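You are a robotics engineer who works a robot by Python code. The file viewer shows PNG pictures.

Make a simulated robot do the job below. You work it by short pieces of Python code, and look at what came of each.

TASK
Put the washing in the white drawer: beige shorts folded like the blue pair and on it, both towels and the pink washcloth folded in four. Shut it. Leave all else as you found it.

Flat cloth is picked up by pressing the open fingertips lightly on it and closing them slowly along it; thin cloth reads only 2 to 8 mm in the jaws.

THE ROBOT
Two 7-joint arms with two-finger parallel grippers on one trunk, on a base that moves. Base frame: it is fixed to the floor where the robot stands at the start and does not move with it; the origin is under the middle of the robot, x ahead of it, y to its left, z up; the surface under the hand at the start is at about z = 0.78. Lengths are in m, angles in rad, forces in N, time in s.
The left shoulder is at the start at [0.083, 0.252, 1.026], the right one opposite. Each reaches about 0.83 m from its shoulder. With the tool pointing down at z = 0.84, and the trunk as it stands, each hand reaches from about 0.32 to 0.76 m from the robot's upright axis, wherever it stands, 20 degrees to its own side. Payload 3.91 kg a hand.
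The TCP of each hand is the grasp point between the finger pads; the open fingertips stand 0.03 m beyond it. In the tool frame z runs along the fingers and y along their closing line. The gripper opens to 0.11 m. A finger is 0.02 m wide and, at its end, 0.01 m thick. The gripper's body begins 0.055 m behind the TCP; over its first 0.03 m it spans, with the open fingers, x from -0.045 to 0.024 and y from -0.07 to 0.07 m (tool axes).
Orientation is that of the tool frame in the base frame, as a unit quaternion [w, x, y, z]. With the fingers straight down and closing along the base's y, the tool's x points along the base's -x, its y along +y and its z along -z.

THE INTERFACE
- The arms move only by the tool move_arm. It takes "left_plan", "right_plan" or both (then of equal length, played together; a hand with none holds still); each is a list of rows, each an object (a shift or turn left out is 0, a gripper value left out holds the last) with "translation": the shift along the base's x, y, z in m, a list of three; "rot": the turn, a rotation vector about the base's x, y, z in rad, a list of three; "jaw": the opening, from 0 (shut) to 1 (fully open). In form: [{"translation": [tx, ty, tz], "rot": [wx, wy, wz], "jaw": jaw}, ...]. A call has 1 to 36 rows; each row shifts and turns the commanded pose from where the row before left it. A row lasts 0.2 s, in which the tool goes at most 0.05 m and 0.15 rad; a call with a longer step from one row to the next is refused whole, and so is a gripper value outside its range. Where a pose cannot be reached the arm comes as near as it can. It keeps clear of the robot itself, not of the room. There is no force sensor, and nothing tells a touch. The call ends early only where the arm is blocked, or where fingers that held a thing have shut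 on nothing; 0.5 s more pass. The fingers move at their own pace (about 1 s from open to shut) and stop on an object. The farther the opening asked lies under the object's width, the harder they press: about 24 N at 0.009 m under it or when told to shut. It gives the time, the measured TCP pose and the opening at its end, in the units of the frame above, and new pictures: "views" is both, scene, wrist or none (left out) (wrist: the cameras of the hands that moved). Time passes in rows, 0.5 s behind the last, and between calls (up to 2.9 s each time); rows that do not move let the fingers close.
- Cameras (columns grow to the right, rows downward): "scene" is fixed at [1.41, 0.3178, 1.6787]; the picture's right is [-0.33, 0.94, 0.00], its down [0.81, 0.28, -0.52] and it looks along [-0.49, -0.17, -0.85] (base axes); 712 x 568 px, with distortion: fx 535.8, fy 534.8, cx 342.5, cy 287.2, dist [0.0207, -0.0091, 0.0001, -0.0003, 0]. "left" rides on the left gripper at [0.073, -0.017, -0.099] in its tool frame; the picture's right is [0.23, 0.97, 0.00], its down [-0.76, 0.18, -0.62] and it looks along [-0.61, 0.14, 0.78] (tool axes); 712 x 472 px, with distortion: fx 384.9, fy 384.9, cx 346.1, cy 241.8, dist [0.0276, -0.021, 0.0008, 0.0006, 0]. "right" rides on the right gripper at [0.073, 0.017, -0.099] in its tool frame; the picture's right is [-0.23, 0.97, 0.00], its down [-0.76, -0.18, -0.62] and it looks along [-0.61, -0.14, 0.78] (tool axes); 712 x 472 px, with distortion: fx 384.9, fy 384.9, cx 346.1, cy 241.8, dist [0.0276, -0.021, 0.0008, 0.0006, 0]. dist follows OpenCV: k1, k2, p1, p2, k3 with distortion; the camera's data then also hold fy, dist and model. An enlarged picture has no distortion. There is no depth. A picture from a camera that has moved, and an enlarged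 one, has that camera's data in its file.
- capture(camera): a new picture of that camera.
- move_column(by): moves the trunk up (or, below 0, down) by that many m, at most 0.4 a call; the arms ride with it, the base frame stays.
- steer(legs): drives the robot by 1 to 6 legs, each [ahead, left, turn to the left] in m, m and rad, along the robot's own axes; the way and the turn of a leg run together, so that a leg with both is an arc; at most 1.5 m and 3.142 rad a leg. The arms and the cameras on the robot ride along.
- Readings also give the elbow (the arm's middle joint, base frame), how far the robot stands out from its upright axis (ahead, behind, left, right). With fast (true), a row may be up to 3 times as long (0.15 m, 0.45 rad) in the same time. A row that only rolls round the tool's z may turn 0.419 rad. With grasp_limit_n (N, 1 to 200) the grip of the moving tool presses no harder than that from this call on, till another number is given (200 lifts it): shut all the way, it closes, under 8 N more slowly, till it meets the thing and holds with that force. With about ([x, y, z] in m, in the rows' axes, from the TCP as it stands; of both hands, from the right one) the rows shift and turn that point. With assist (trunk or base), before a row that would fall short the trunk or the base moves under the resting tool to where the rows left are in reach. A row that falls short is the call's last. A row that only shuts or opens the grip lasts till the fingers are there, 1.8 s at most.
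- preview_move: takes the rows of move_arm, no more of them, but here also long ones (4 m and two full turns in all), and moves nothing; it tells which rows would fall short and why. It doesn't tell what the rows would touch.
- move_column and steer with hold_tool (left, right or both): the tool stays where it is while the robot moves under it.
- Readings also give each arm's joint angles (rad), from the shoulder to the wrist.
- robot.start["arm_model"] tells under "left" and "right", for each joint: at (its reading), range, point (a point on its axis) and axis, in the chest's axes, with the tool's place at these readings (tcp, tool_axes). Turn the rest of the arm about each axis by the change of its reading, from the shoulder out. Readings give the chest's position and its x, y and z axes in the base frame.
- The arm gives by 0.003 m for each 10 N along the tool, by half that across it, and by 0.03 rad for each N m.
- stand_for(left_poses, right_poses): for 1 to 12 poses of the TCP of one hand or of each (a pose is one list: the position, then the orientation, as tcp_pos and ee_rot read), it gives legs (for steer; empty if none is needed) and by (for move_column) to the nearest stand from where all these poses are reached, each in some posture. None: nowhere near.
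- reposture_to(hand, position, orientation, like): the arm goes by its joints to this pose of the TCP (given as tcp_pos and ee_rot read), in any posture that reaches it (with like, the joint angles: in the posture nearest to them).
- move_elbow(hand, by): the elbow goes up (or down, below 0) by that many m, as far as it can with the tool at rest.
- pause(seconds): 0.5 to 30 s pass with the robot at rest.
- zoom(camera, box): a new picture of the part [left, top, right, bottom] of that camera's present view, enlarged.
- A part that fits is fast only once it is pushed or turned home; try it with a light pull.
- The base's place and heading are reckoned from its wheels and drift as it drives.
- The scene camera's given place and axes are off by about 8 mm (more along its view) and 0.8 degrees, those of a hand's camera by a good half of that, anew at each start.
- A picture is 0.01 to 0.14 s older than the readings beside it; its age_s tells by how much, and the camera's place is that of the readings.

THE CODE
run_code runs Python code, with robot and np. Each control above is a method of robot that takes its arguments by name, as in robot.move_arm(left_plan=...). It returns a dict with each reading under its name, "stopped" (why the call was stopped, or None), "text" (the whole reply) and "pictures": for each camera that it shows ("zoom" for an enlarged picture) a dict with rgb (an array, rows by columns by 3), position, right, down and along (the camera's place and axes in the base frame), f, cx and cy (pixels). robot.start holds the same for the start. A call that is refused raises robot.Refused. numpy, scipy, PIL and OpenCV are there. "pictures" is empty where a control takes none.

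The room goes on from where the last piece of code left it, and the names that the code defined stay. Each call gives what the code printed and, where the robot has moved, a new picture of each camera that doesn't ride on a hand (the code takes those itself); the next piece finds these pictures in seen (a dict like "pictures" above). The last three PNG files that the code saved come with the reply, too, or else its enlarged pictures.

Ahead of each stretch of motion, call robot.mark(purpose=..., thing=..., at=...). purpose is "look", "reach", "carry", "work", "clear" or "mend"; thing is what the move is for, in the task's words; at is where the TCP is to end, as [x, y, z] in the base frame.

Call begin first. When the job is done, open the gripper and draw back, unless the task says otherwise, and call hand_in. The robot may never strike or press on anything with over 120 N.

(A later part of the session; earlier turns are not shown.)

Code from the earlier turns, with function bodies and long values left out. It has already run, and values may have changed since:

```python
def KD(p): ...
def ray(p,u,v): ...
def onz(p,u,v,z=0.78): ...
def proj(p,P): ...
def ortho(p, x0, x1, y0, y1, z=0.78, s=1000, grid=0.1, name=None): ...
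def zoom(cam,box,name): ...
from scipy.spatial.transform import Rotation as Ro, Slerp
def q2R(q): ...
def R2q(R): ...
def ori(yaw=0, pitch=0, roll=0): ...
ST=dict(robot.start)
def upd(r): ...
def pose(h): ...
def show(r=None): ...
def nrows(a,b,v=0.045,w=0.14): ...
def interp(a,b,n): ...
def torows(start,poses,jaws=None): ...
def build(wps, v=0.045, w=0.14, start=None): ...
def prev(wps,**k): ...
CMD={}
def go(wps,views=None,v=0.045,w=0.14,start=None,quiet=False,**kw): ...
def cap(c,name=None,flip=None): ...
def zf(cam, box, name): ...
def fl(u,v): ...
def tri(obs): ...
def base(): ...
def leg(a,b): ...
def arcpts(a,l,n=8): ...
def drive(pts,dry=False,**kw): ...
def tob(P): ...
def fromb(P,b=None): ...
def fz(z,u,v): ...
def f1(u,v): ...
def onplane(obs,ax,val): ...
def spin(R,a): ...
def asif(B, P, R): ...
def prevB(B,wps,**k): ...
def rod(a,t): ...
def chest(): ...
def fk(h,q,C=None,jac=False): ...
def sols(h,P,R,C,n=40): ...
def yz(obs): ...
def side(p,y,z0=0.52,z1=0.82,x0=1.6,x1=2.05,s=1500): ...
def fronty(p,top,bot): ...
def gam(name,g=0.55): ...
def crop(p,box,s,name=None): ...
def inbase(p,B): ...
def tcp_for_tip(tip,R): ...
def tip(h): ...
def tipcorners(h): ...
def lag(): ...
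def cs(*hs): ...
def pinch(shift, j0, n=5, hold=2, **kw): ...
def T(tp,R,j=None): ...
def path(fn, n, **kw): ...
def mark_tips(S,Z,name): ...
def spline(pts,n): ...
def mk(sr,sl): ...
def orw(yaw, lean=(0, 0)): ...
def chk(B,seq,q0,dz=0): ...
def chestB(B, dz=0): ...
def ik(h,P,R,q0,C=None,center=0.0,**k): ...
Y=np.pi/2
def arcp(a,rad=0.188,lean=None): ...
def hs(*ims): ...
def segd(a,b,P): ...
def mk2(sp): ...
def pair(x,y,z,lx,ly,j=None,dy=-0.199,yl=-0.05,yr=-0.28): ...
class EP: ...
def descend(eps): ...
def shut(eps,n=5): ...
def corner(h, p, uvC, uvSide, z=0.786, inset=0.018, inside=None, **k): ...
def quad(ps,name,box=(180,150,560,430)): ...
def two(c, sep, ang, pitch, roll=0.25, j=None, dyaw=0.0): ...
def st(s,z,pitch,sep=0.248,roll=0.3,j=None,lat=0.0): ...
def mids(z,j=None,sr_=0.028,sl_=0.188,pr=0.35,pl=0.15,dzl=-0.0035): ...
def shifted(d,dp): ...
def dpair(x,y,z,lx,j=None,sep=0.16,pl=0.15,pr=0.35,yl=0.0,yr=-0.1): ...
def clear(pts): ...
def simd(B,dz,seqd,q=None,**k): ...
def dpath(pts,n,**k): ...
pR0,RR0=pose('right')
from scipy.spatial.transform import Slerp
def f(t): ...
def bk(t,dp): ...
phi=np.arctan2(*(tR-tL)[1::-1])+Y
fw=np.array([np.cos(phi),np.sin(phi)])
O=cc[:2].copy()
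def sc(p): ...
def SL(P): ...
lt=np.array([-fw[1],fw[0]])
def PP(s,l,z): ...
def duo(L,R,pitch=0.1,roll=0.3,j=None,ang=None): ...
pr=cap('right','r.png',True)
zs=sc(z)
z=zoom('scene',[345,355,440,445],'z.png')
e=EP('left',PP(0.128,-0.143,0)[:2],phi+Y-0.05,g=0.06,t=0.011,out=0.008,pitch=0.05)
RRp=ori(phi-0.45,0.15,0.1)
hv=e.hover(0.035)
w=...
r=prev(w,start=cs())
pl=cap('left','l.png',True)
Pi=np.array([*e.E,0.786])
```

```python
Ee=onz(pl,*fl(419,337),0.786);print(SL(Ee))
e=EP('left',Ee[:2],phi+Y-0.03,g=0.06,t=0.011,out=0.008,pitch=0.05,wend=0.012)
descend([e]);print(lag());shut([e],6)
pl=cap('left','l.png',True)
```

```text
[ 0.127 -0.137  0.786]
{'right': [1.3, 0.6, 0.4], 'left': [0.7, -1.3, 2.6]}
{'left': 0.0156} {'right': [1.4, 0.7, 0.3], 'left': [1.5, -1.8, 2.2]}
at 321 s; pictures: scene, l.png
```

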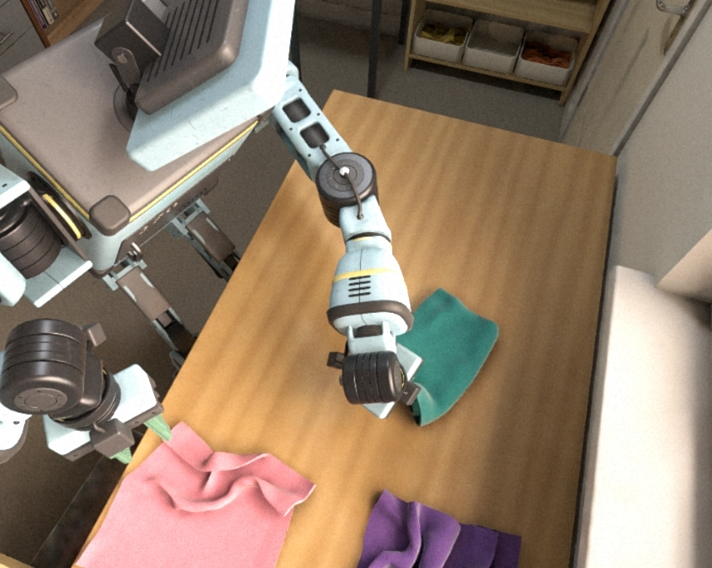

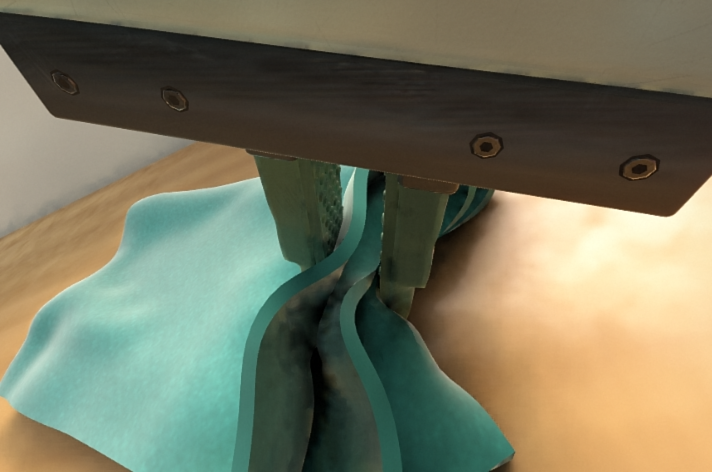

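```python
t0=tip('left');print(SL(t0));y0=e.yaw
sp=spline([[0.128,SL(t0)[1],0.792,0.45,y0],[0.128,-0.066,0.845,0.4,y0],[0.127,-0.025,0.905,0.25,y0],[0.125,0.03,0.965,0.1,y0],[0.11,0.08,1.02,0.0,y0+0.1],[0.08,0.13,1.06,0,y0+0.3]],0)
def f(t):
    a=sp(t);return dict(left=T(PP(*a[:3]),orw(a[4],tuple(a[3]*lt))))
w=path(f,11)
r=prev(w,start=cs('left'))
robot.mark(purpose='carry',thing='green towel',at=[1.63,-0.33,0.6])
if 'every row is in reach' in r['text']:
    go(w,start=cs('left'))
pl=cap('left','l.png',True);z=zoom('scene',[380,130,550,300],'z.png')
```

```text
[ 0.128 -0.084  0.791]
11 rows: every row is in reach
left [0.8077 0.3191 1.0914] z [-0.  0. -1.] y [-1.   -0.02 -0.  ] w 0.0146 elbow [0.5639, 0.1671, 1.1691] q [2.625, 0.606, -1.564, 1.347, -1.244, 1.913, -2.012]
right [1.3033 0.035  1.0197] z [ 0.02  0.18 -0.98] y [-0.77  0.63  0.1 ] w 0.0436 elbow [1.4489, -0.2381, 1.081] q [2.395, 1.19, -1.286, 2.08, -1.358, 1.826, -1.831]
t 324.4 base [0.8546, -0.2876, 1.256] out [0.61, 0.32, 0.48, 0.62] chest [0.8763, -0.2234, 1.0489] [-0.299, 0.215]
at 325 s; pictures: scene, l.png, z.png
```

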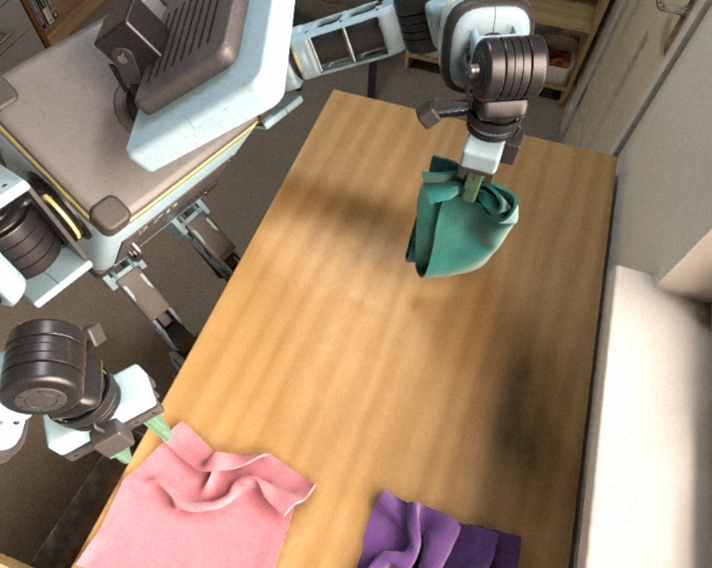

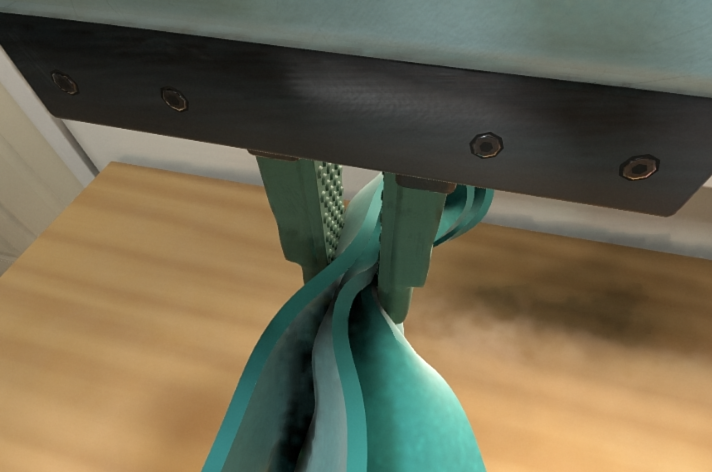

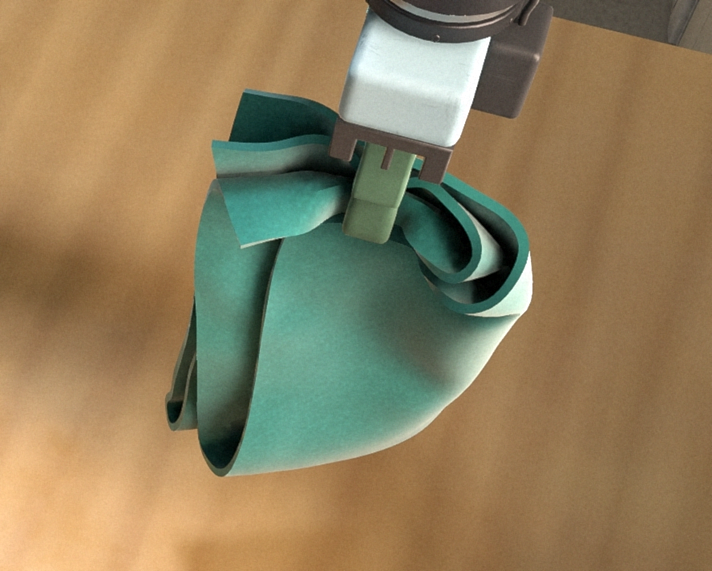

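```python
def relp(a,l,z):
    b=base();c,s=np.cos(b[2]),np.sin(b[2]);return np.array([b[0]+a*c-l*s,b[1]+a*s+l*c,z])
def to_carry(zl=1.06,yawrel=2.52):
    b=base();RRk=Ro.from_euler('z',b[2]-1.256)*RR0
    pL=relp(0.53,0.26,zl);Ra=CMD['left'][1]
    ya=np.arctan2(*(-Ra.as_matrix()[1::-1,0]));ya=b[2]+((ya-b[2]+1.0)%(2*np.pi)-1.0)
    n=max(6,int(np.ceil(abs(b[2]+yawrel-ya)/0.145)));tl=CMD['left'][0]+0.03*Ra.as_matrix()[:,2]
    pr0,Rr0=CMD['right'];pr1=relp(0.60,-0.027,1.02);sl=Slerp([0,1],Ro.concatenate([Rr0,RRk]))
    def f(t):
        s=t*t*(3-2*t)
        return dict(left=T(tl+(pL-tl)*s,ori(ya+(b[2]+yawrel-ya)*t)),right=(pr0+(pr1-pr0)*s,sl(s)))
    return path(f,n)
w=to_carry()
r=prev(w,start=cs())
if 'every row is in reach' in r['text']:
    go(w,start=cs())
    z=zoom('scene',[370,130,540,300],'z.png')
    drive([[0.87,-0.55,0.95],[1.03,-0.735,0.8],[1.36,-0.76,0.62]])
    CMD['left']=pose('left');CMD['right']=pose('right')
pl=cap('left','l.png',True);pr=cap('right','r.png',True)
```

```text
16 rows: every row is in reach
left [0.7725 0.2952 1.0912] z [-0.  0. -1.] y [ 0.59 -0.81 -0.  ] w 0.0112 elbow [0.5211, 0.1362, 1.1981] q [2.82, 0.712, -1.819, 1.508, -1.091, 1.799, 0.159]
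right [1.0676 0.2751 1.0196] z [ 0.02  0.14 -0.99] y [-1.   -0.04 -0.02] w 0.0436 elbow [1.2459, 0.014, 1.1209] q [2.398, 0.173, -1.41, 1.204, -1.531, 1.747, -2.443]
t 332.5 base [0.8546, -0.2876, 1.256] out [0.64, 0.32, 0.52, 0.35] chest [0.8763, -0.2234, 1.0487] [-0.299, 0.215]
left [ 1.6332 -0.2294  1.0915] z [-0. -0. -1.] y [ 0. -1. -0.] w 0.011 elbow [1.3371, -0.2091, 1.1979] q [2.82, 0.712, -1.817, 1.504, -1.089, 1.801, 0.161]
right [ 1.8592 -0.4204  1.0196] z [ 0.1   0.11 -0.99] y [-0.83  0.56 -0.02] w 0.0436 elbow [1.848, -0.737, 1.121] q [2.398, 0.173, -1.41, 1.203, -1.531, 1.747, -2.443]
t 340.0 base [1.3589, -0.7444, 0.631] out [0.64, 0.32, 0.52, 0.35] chest [1.4098, -0.7092, 1.0484] [-0.299, 0.216]
at 341 s; pictures: scene, z.png, l.png, r.png
```

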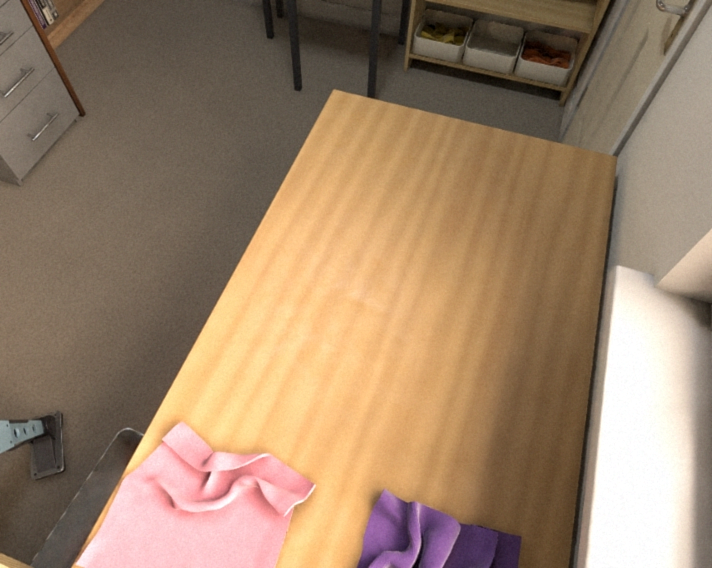

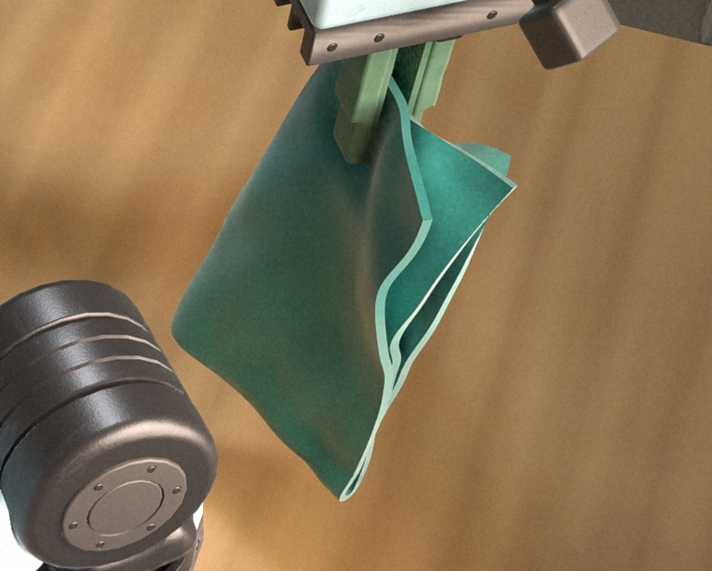

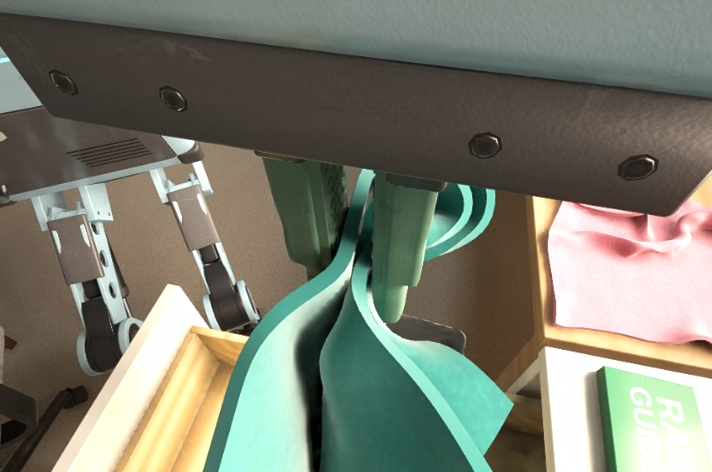

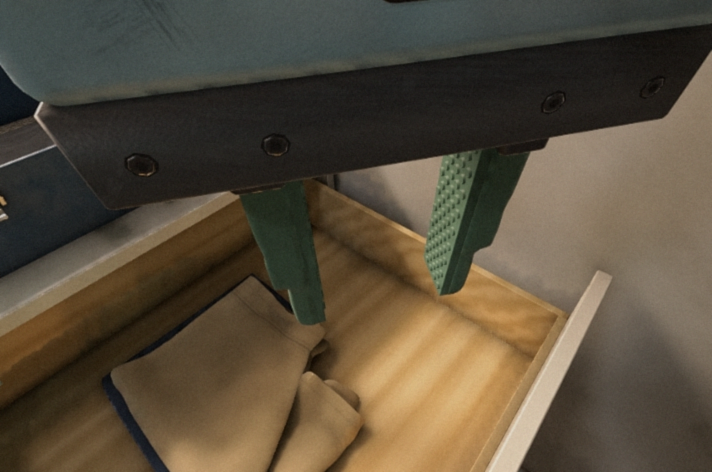

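```python
def lay_drawer(x,yn,zs,L,stop=1.0):
    t0=tip('left')
    pts=[[t0[0],t0[1],t0[2],0],[x,yn-0.055,zs+L+0.15,0.1],[x,yn-0.005,zs+L+0.045,0.25],[x,yn-0.006,zs+L+0.003,0.3],[x,yn-0.24*L,zs+0.77*L,0.3],[x,yn-0.53*L,zs+0.48*L,0.35],[x,yn-0.8*L,zs+0.225*L,0.42],[x,yn-1.0*L,zs+0.016,0.45]]
    sp=spline(pts,0)
    ts=np.r_[np.linspace(0,2/7,8)[1:],np.linspace(2/7,1,14)[1:]]
    return [dict(left=T(sp(t)[:3],orw(np.pi,(0,sp(t)[3]))),v=0.0499,w=0.149) for t in ts]
w=lay_drawer(1.632,-0.112,0.567,0.205)
r=prev(w,start=cs('left'))
if 'every row is in reach' in r['text']:
    go(w[:9],start=cs('left'),quiet=True)
pl=cap('left','l.png',True);pr=cap('right','r.png',True);print(tip('left'),ST['left_width'])
```

```text
20 rows: every row is in reach
[ 1.63233659 -0.11760484  0.78374939] 0.0106
at 345 s; pictures: scene, l.png, r.png
```

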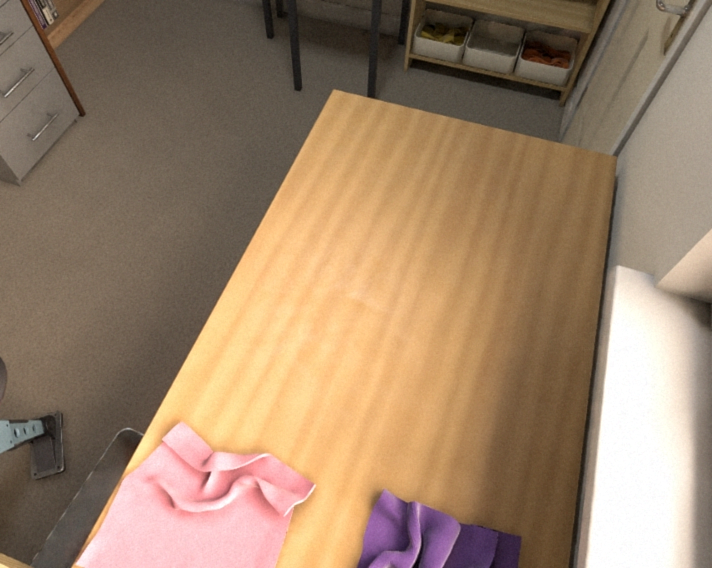

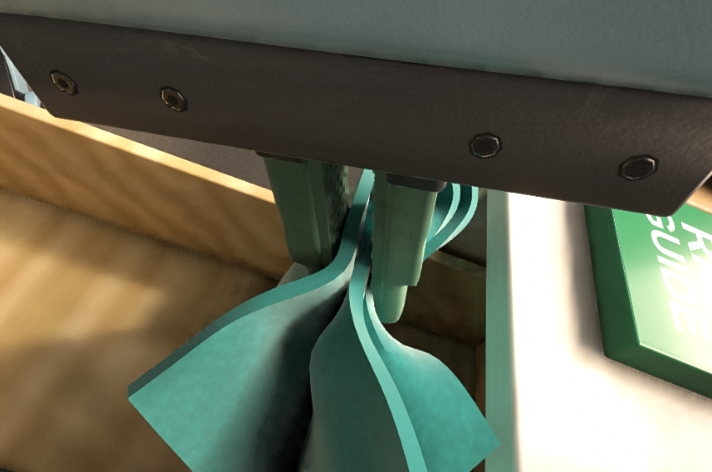

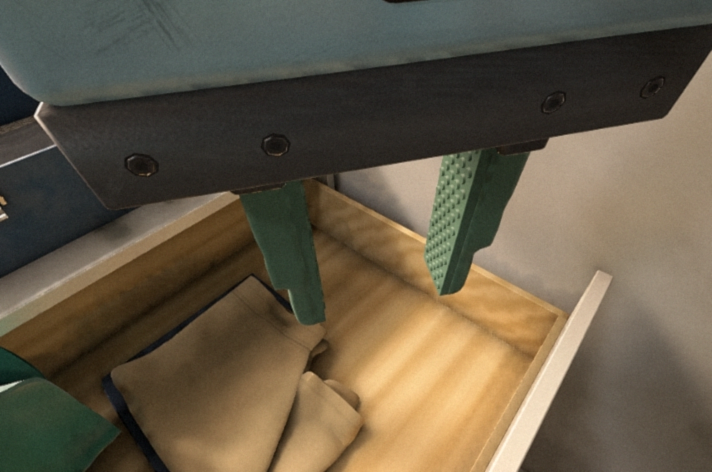

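```python
go(w[9:],start=cs('left'),quiet=True)
pl=cap('left','l.png',True);pr=cap('right','r.png',True);print(tip('left'),ST['left_width'],lag())
```

```text
[ 1.63198633 -0.31658448  0.58461698] 0.011 {'right': [-0.2, -0.1, 0.4], 'left': [0.0, 0.1, 1.5]}
at 351 s; pictures: scene, l.png, r.png
```

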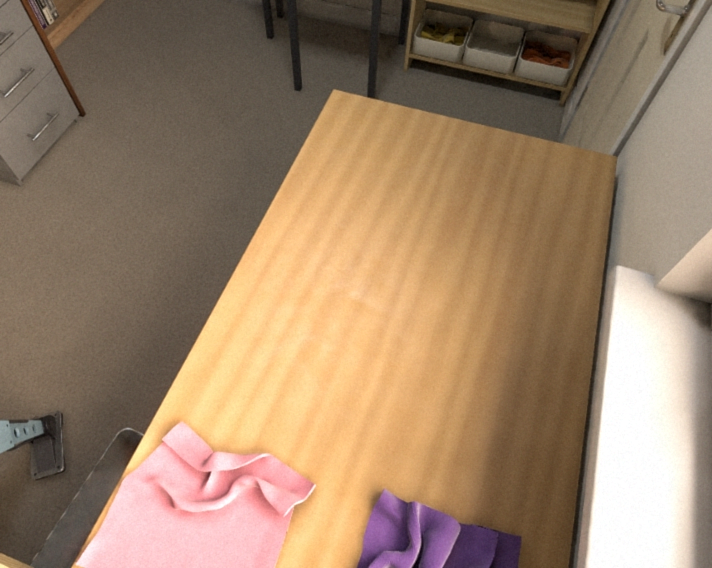

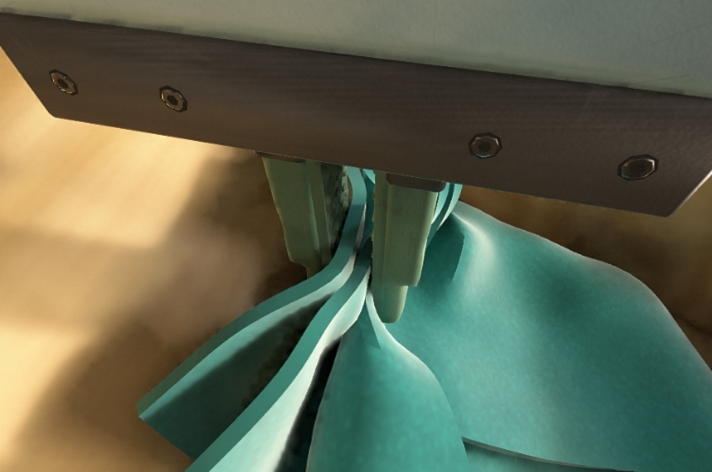

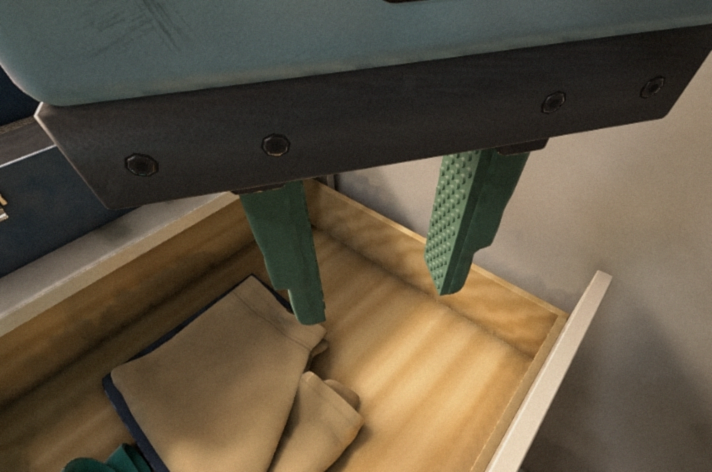

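```python
def rel_drawer(Pe,dx=0.0):
    Pe=np.array(Pe);L=lambda a:orw(np.pi,(0,a))
    return [dict(left=T(Pe+[0,-0.004,0.0],L(0.45),0.2)),dict(left=T(Pe+[dx*0.3,-0.016,0.001],L(0.38),0.3)),dict(left=T(Pe+[dx*0.6,-0.032,0.001],L(0.28))),dict(left=T(Pe+[dx,-0.05,0.001],L(0.18))),dict(left=T(Pe+[dx,-0.068,0.004],L(0.08))),
            dict(left=T(Pe+[dx,-0.072,0.05],L(0.05),0.5)),dict(left=T(Pe+[dx+0.02,-0.02,0.14],L(0.05))),dict(left=T(Pe+[dx+0.03,0.04,0.19],L(0.05)))]
w=rel_drawer([1.632,-0.317,0.582],0.012)
r=prev(w,start=cs('left'))
robot.mark(purpose='clear',thing='green towel',at=list(map(float,w[-1]['left'][0])))
if 'every row is in reach' in r['text']:
    go(w,start=cs('left'),quiet=True)
pl=cap('left','l.png',True);pr=cap('right','r.png',True);print(tip('left'),ST['left_width'],lag())
```

```text
12 rows: every row is in reach
[ 1.67420144 -0.27676083  0.77253454] 0.055 {'right': [0.0, -0.1, 0.1], 'left': [0.2, 0.3, 0.5]}
at 354 s; pictures: scene, l.png, r.png
```

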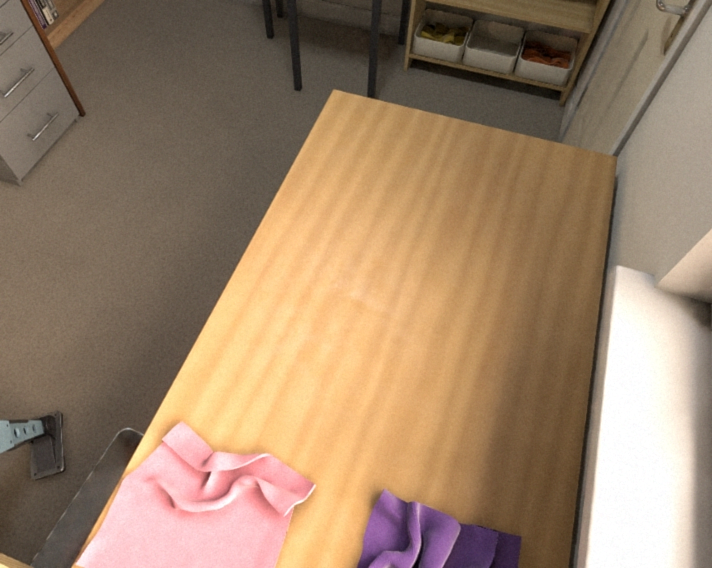

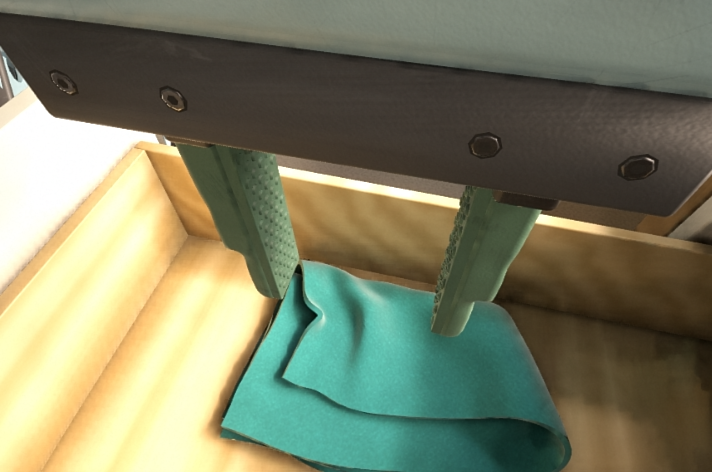

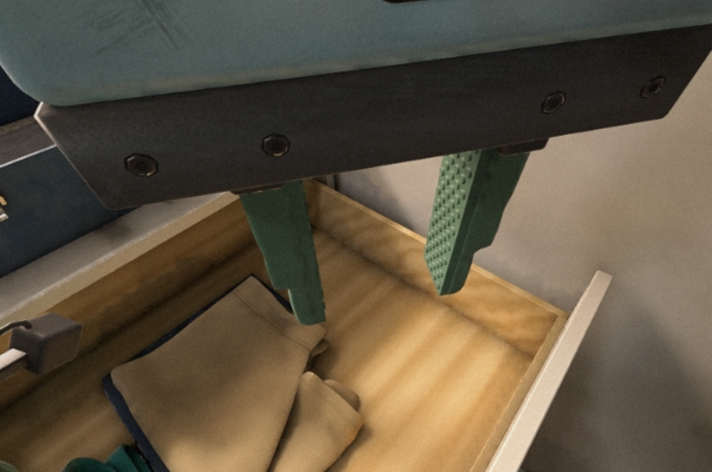

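```python
zz=zf('left',[200,230,590,472],'z.png')
for n_,uv,z_ in [('top corner',(283,378),0.583),('3rd corner',(221,427),0.576),('bottom',(221,437),0.569),('fold free end',(303,262),0.585),('fold nose',(500,305),0.59),('side nose',(568,440),0.59),('top edge mid',(400,416),0.585),('top edge 2',(520,418),0.595),('3rd edge',(330,462),0.578),('wall foot',(400,280),0.567),('front corner',(188,236),0.567)]:
    print(n_,onz(pl,*fl(*uv),z_).round(3))
zf('right',[0,380,200,472],'z2.png');gam('z2.png')
```

```text
top corner [ 1.665 -0.337  0.583]
3rd corner [ 1.708 -0.371  0.576]
bottom [ 1.714 -0.37   0.569]
fold free end [ 1.558 -0.356  0.585]
fold nose [ 1.56  -0.169  0.59 ]
side nose [ 1.659 -0.119  0.59 ]
top edge mid [ 1.671 -0.241  0.585]
top edge 2 [ 1.654 -0.155  0.595]
3rd edge [ 1.711 -0.285  0.578]
wall foot [ 1.543 -0.261  0.567]
front corner [ 1.547 -0.488  0.567]
at 354 s; pictures: z.png, z2.png
```

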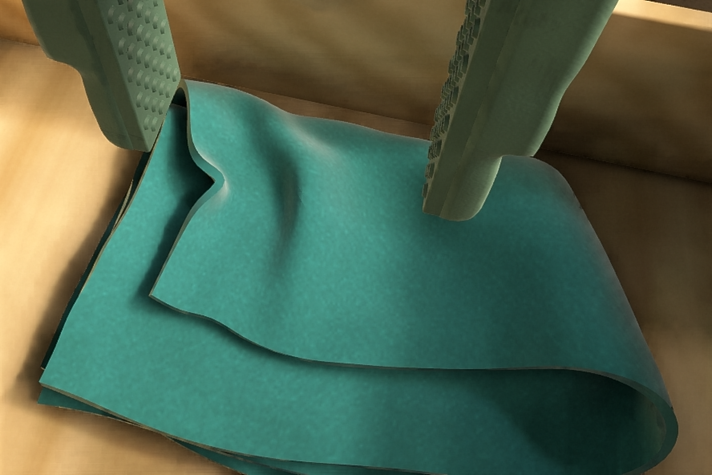

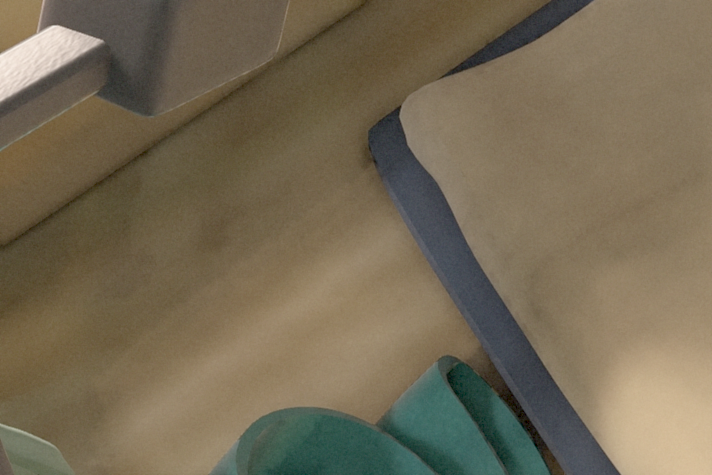

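```python
plA=pl
robot.mark(purpose='mend',thing='green towel',at=[1.655,-0.328,0.61])
go([dict(left=T([1.655,-0.328,0.63],orw(np.pi,(0,0.1)),0.38))],start=cs('left'),quiet=True)
pl=cap('left','l.png',True);zz=zf('left',[230,230,530,430],'z.png');gam('z.png',0.7)
```

```text
at 355 s; pictures: scene, l.png, z.png
```

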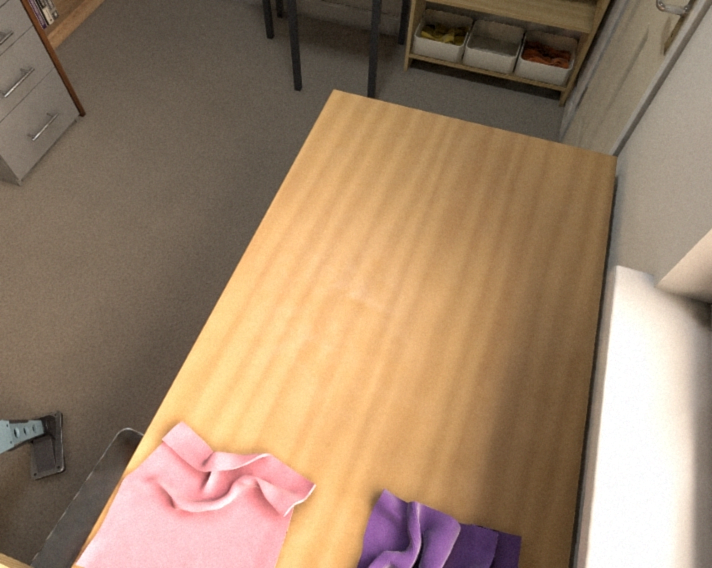

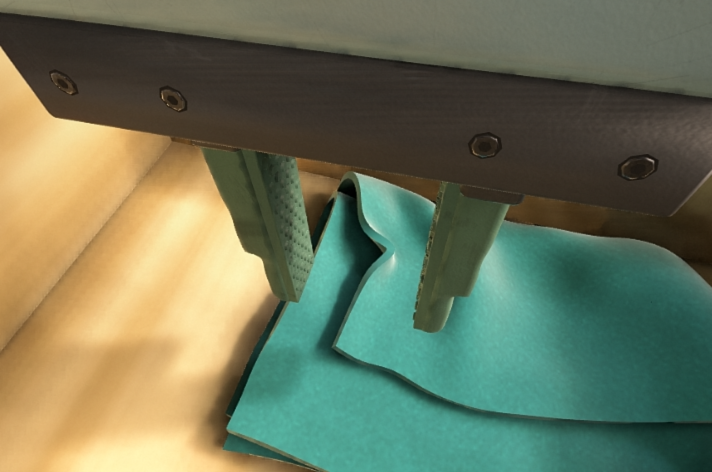

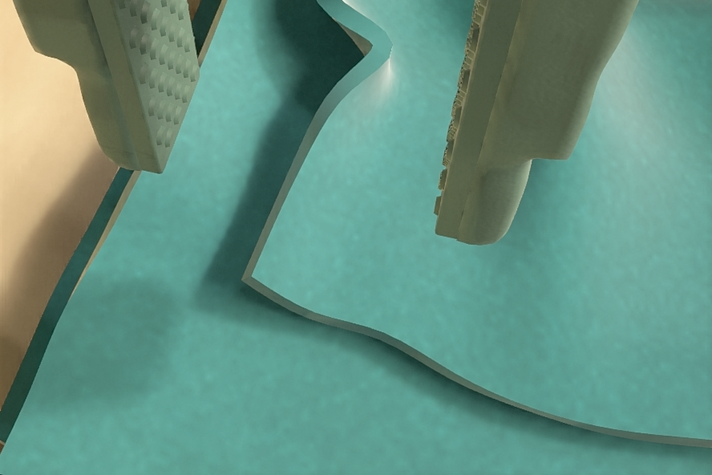

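```python
def zA(u,v): return fl(200+u*390/712,230+v*390/712)
for n_,a,b in [('top corner',zA(152,294),(336,346)),('wrinkle',zA(222,181),(393,251)),('3rd corner',zA(42,380),(229,428)),('bottom corner',zA(38,404),(224,449)),('fold top',zA(188,80),(356,174)),('3rd end',zA(172,104),(337,192))]:
    t_=tri([(plA,*a),(pl,*fl(*b))]);print(n_,t_[0].round(4),t_[1])
print(onz(pl,*fl(232,427),0.578),onz(pl,*fl(336,346),0.58))
```

```text
top corner [ 1.6779 -0.3302  0.6124] [0.0045, 0.0045]
wrinkle [ 1.6298 -0.317   0.6167] [0.004, 0.004]
3rd corner [ 1.7107 -0.3665  0.5793] [0.0045, 0.0045]
bottom corner [ 1.7147 -0.3773  0.5318] [0.0048, 0.0048]
fold top [ 1.5894 -0.3451  0.62  ] [0.0025, 0.0025]
3rd end [ 1.6003 -0.3507  0.6149] [0.0038, 0.0038]
[ 1.70559879 -0.3673496   0.578     ] [ 1.66232259 -0.33525901  0.58      ]
at 355 s; pictures: none, as the robot has not moved
```

```python
Cc=onz(pl,*fl(335,346),0.584);Ed=onz(pl,*fl(355,290),0.585);print(Cc,Ed)
e=EP('left',[Cc[0]-0.014,Cc[1]+0.000],Y,g=0.028,t=0.0005,out=0.007,pitch=0.0,tz=0.5775,press=0.0,yaw0=np.pi,wend=0.005)
print(e.down()[0])
descend([e]);print(lag(),tip('left'))
pl=cap('left','l.png',True);zz=zf('left',[230,230,530,430],'z.png');gam('z.png',0.7)
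```

```text
[ 1.66391289 -0.33546059  0.584     ] [ 1.63367617 -0.33360587  0.585     ]
[ 1.64991289 -0.32534377  0.60827318]
{'right': [-0.1, -0.2, 0.3], 'left': [0.6, 0.0, 1.6]} [ 1.6505     -0.32476004  0.57990486]
at 357 s; pictures: scene, l.png, z.png
```

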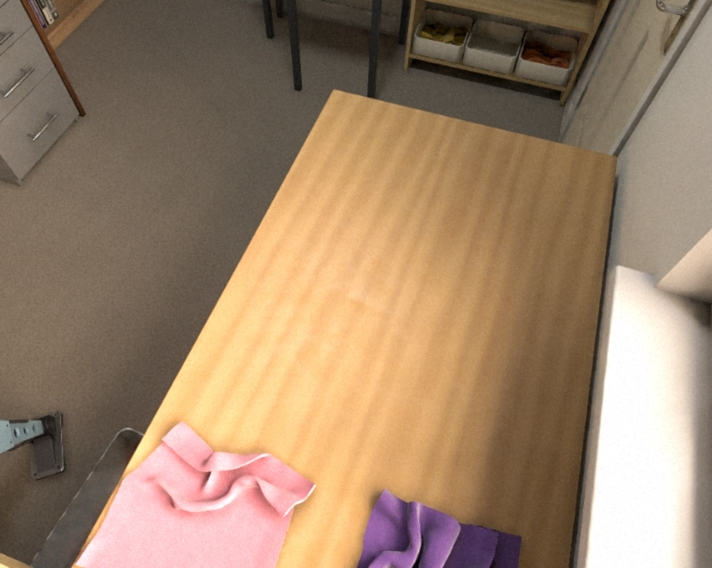

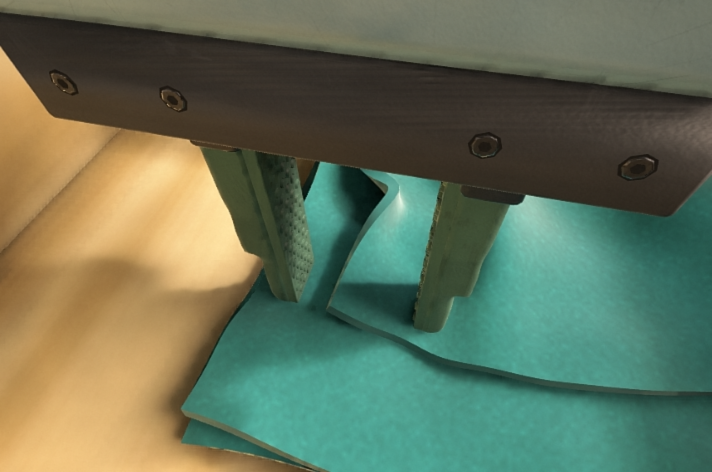

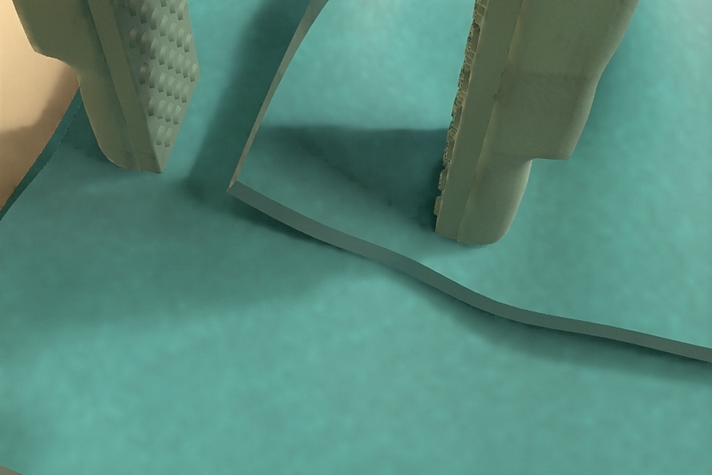

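```python
shut([e],5)
Pg=tip('left');print(Pg)
go([dict(left=T([1.651,-0.313,0.592],orw(np.pi,(0,0.12))))],start=cs('left'),quiet=True);print(ST['left_width'])
pl=cap('left','l.png',True);zz=zf('left',[230,230,530,430],'z.png');gam('z.png',0.7)
```

```text
{'left': 0.0096} {'right': [-0.2, -0.5, 0.4], 'left': [0.8, -1.9, 2.5]}
[ 1.65082064 -0.3118402   0.5809075 ]
0.0084
at 359 s; pictures: scene, l.png, z.png
```

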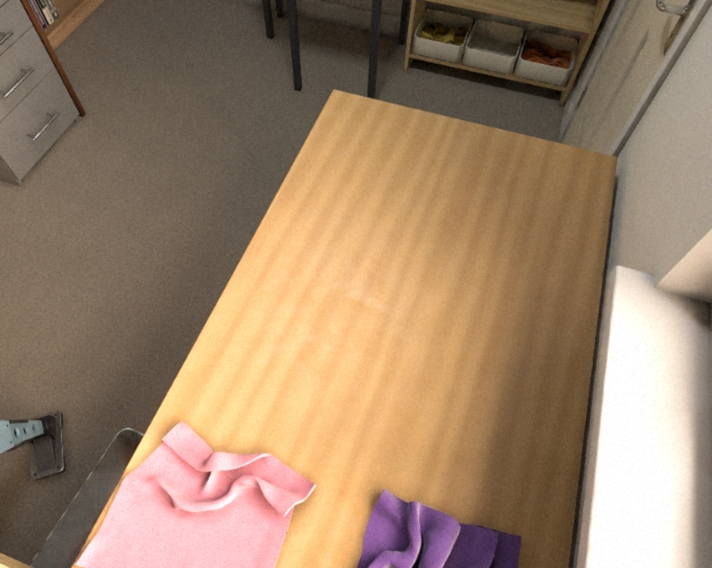

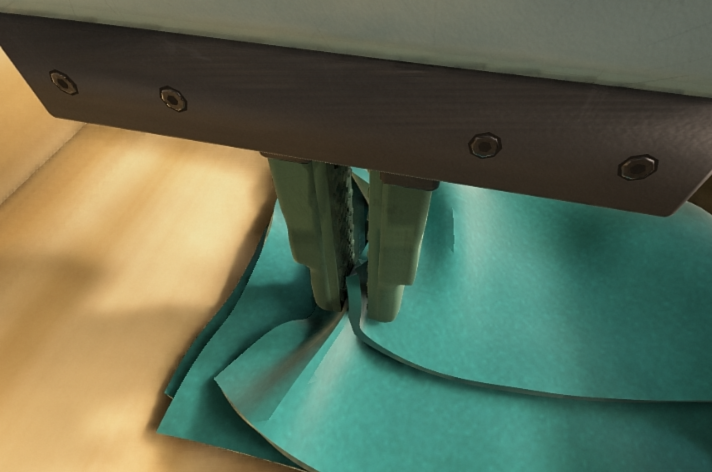

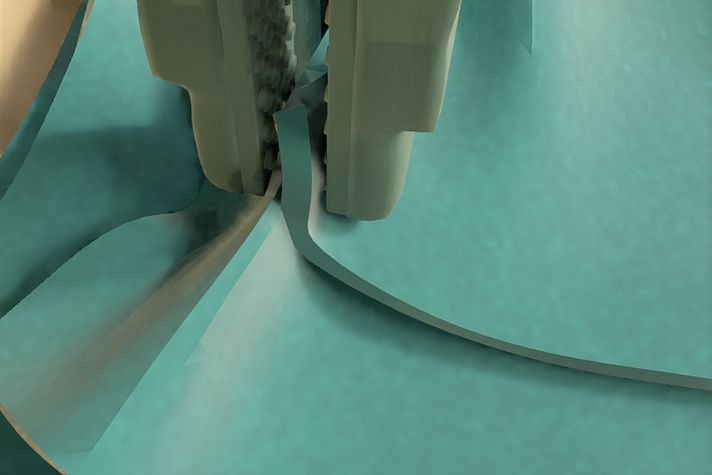

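```python
w=[dict(left=e.at(0.009),v=0.01)]+[dict(left=e.at(x,0,x/0.11)) for x in (0.018,0.027,0.036)]+[dict(left=e.at(0.037))]
go(w,start=cs('left'),quiet=True);print(ST['left_width'],lag())
pl=cap('left','l.png',True);zz=zf('left',[150,200,530,472],'z.png');gam('z.png',0.7)
```

```text
0.0364 {'right': [-0.1, -0.1, 0.2], 'left': [0.5, 1.2, 1.1]}
at 360 s; pictures: scene, l.png, z.png
```

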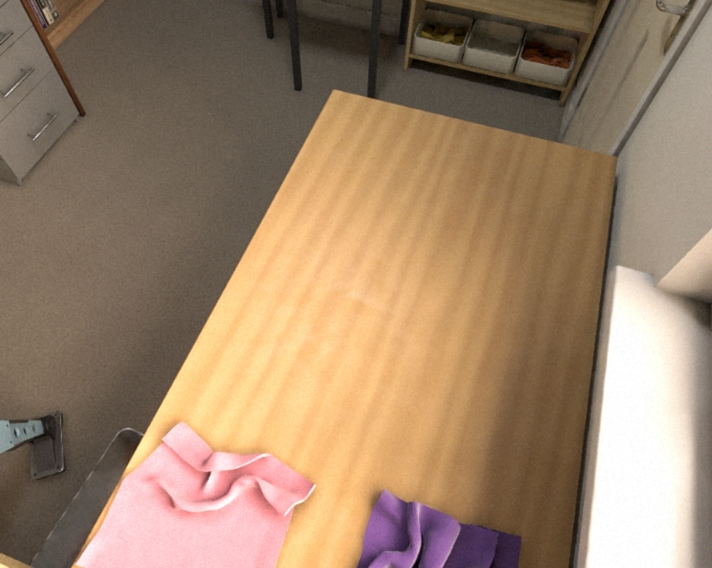

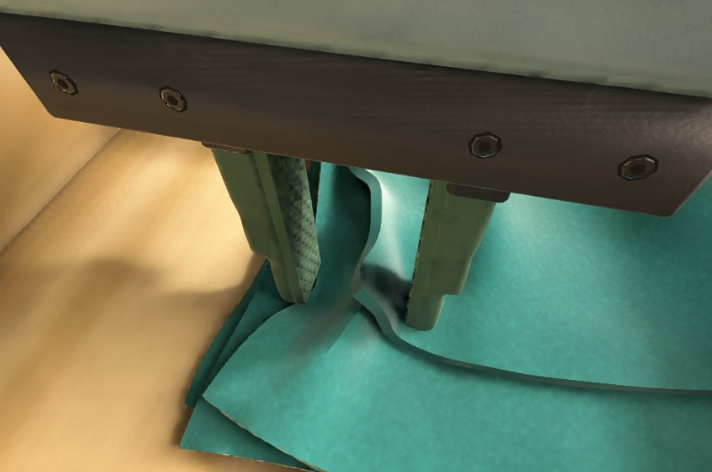

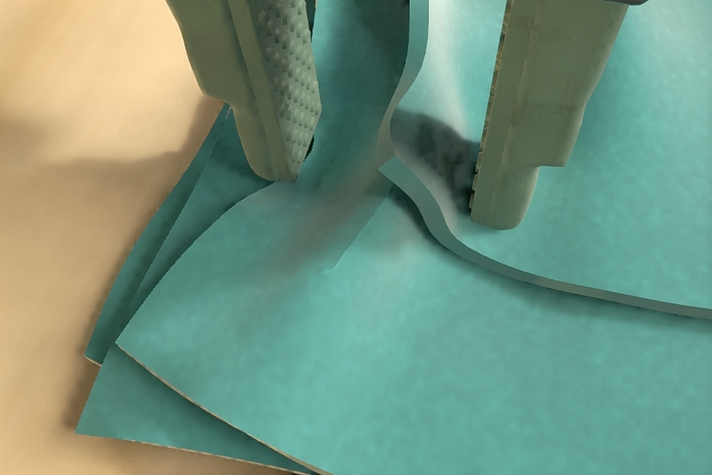

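```python
Rn=lambda a:orw(np.pi,(0,a))
w=[dict(left=T([1.648,-0.325,0.5855],Rn(-0.15),0.28)),dict(left=T([1.647,-0.319,0.587],Rn(-0.25),0.2)),dict(left=T([1.647,-0.315,0.5875],Rn(-0.3),0.125)),dict(left=T([1.647,-0.313,0.588],Rn(-0.3),0.0)),dict(left=(None,None,0.0))]
go(w,start=cs('left'),quiet=True);print(ST['left_width'],lag())
pl=cap('left','l.png',True);zz=zf('left',[150,200,530,472],'z.png');gam('z.png',0.7)
```

```text
0.0068 {'right': [0.0, -0.2, 0.2], 'left': [0.0, -0.6, -0.3]}
at 362 s; pictures: scene, l.png, z.png
```

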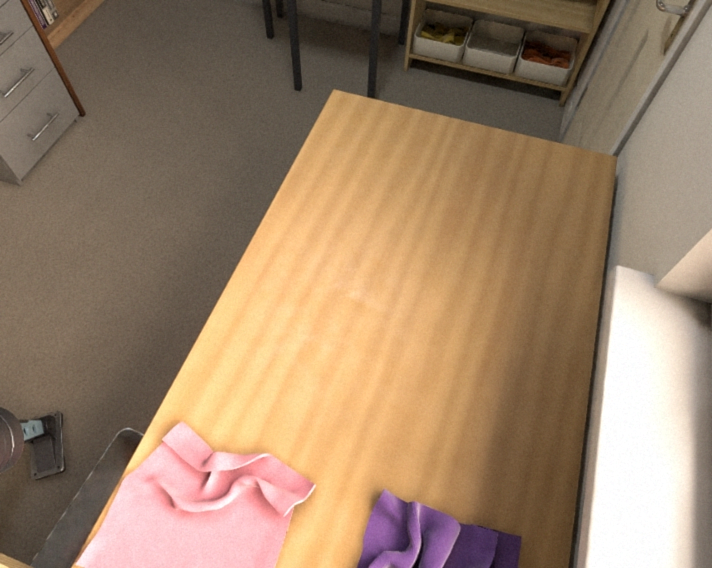

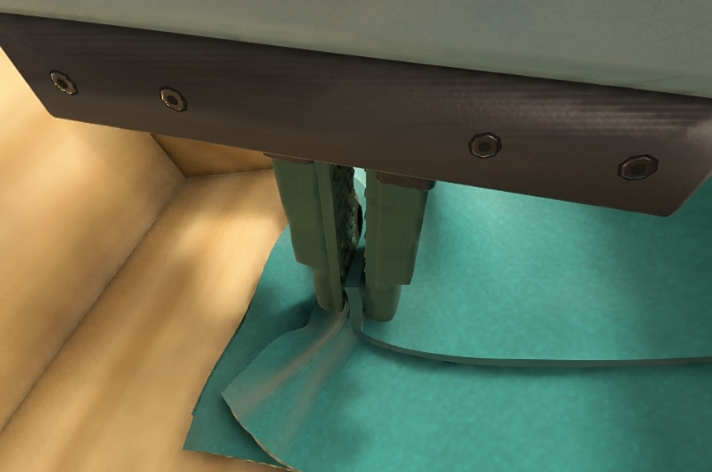

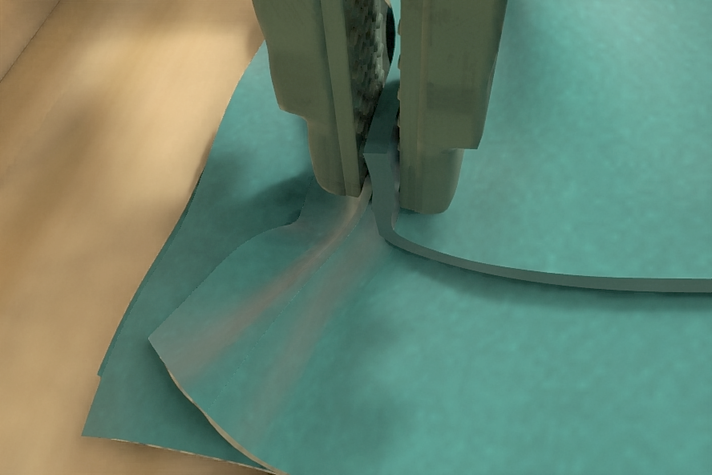

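```python
w=[dict(left=T([1.647,-0.315,0.589],Rn(-0.3),0.125)),dict(left=T([1.647,-0.314,0.5935],Rn(-0.3))),dict(left=T([1.647,-0.312,0.594],Rn(-0.3),0.0)),dict(left=(None,None,0.0))]
go(w,start=cs('left'),quiet=True);print(ST['left_width'],lag())
pl=cap('left','l.png',True);zz=zf('left',[150,200,530,472],'z.png');gam('z.png',0.7)
```

```text
0.0064 {'right': [0.0, -0.1, 0.2], 'left': [0.2, -0.1, 0.0]}
at 363 s; pictures: scene, l.png, z.png
```

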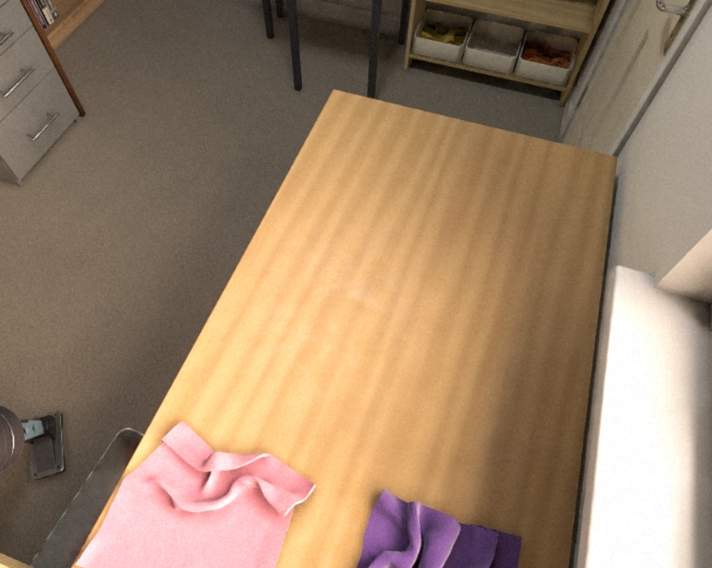

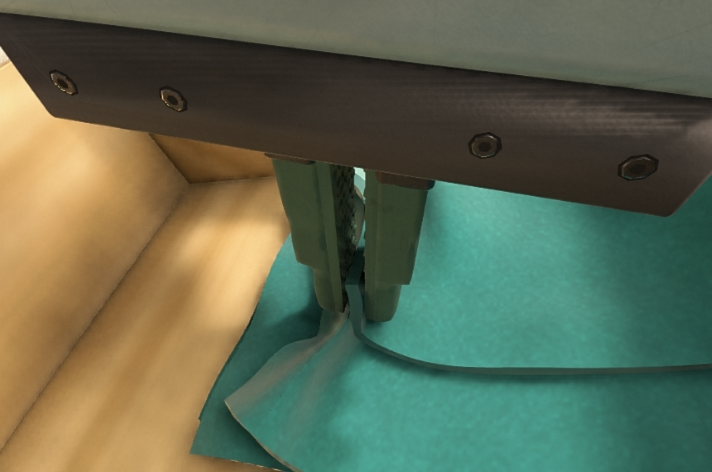

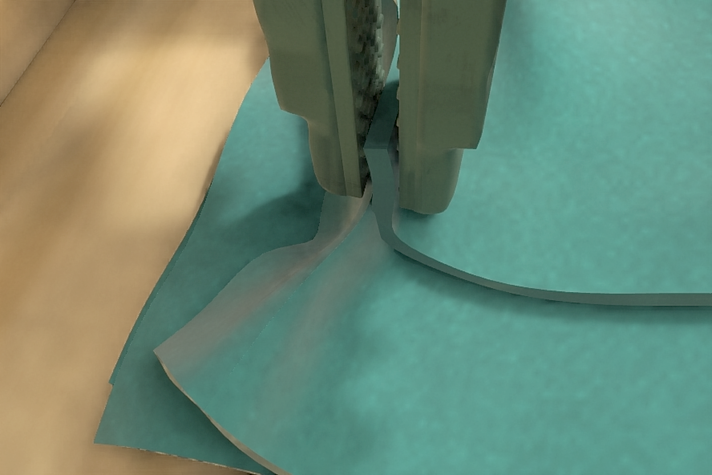

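```python
w=[dict(left=T([1.657,-0.324,0.606],Rn(-0.15)),v=0.015),dict(left=T([1.675,-0.349,0.602],Rn(0.05)),v=0.015),dict(left=T([1.678,-0.352,0.594],Rn(0.1)),v=0.015)]
go(w,start=cs('left'),quiet=True);print(ST['left_width'],lag())
pl=cap('left','l.png',True);zz=zf('left',[150,200,530,472],'z.png');gam('z.png',0.7);pr=cap('right','r.png',True)
```

```text
0.0062 {'right': [0.0, -0.1, 0.2], 'left': [0.5, -0.0, 0.7]}
at 365 s; pictures: scene, l.png, z.png, r.png
```

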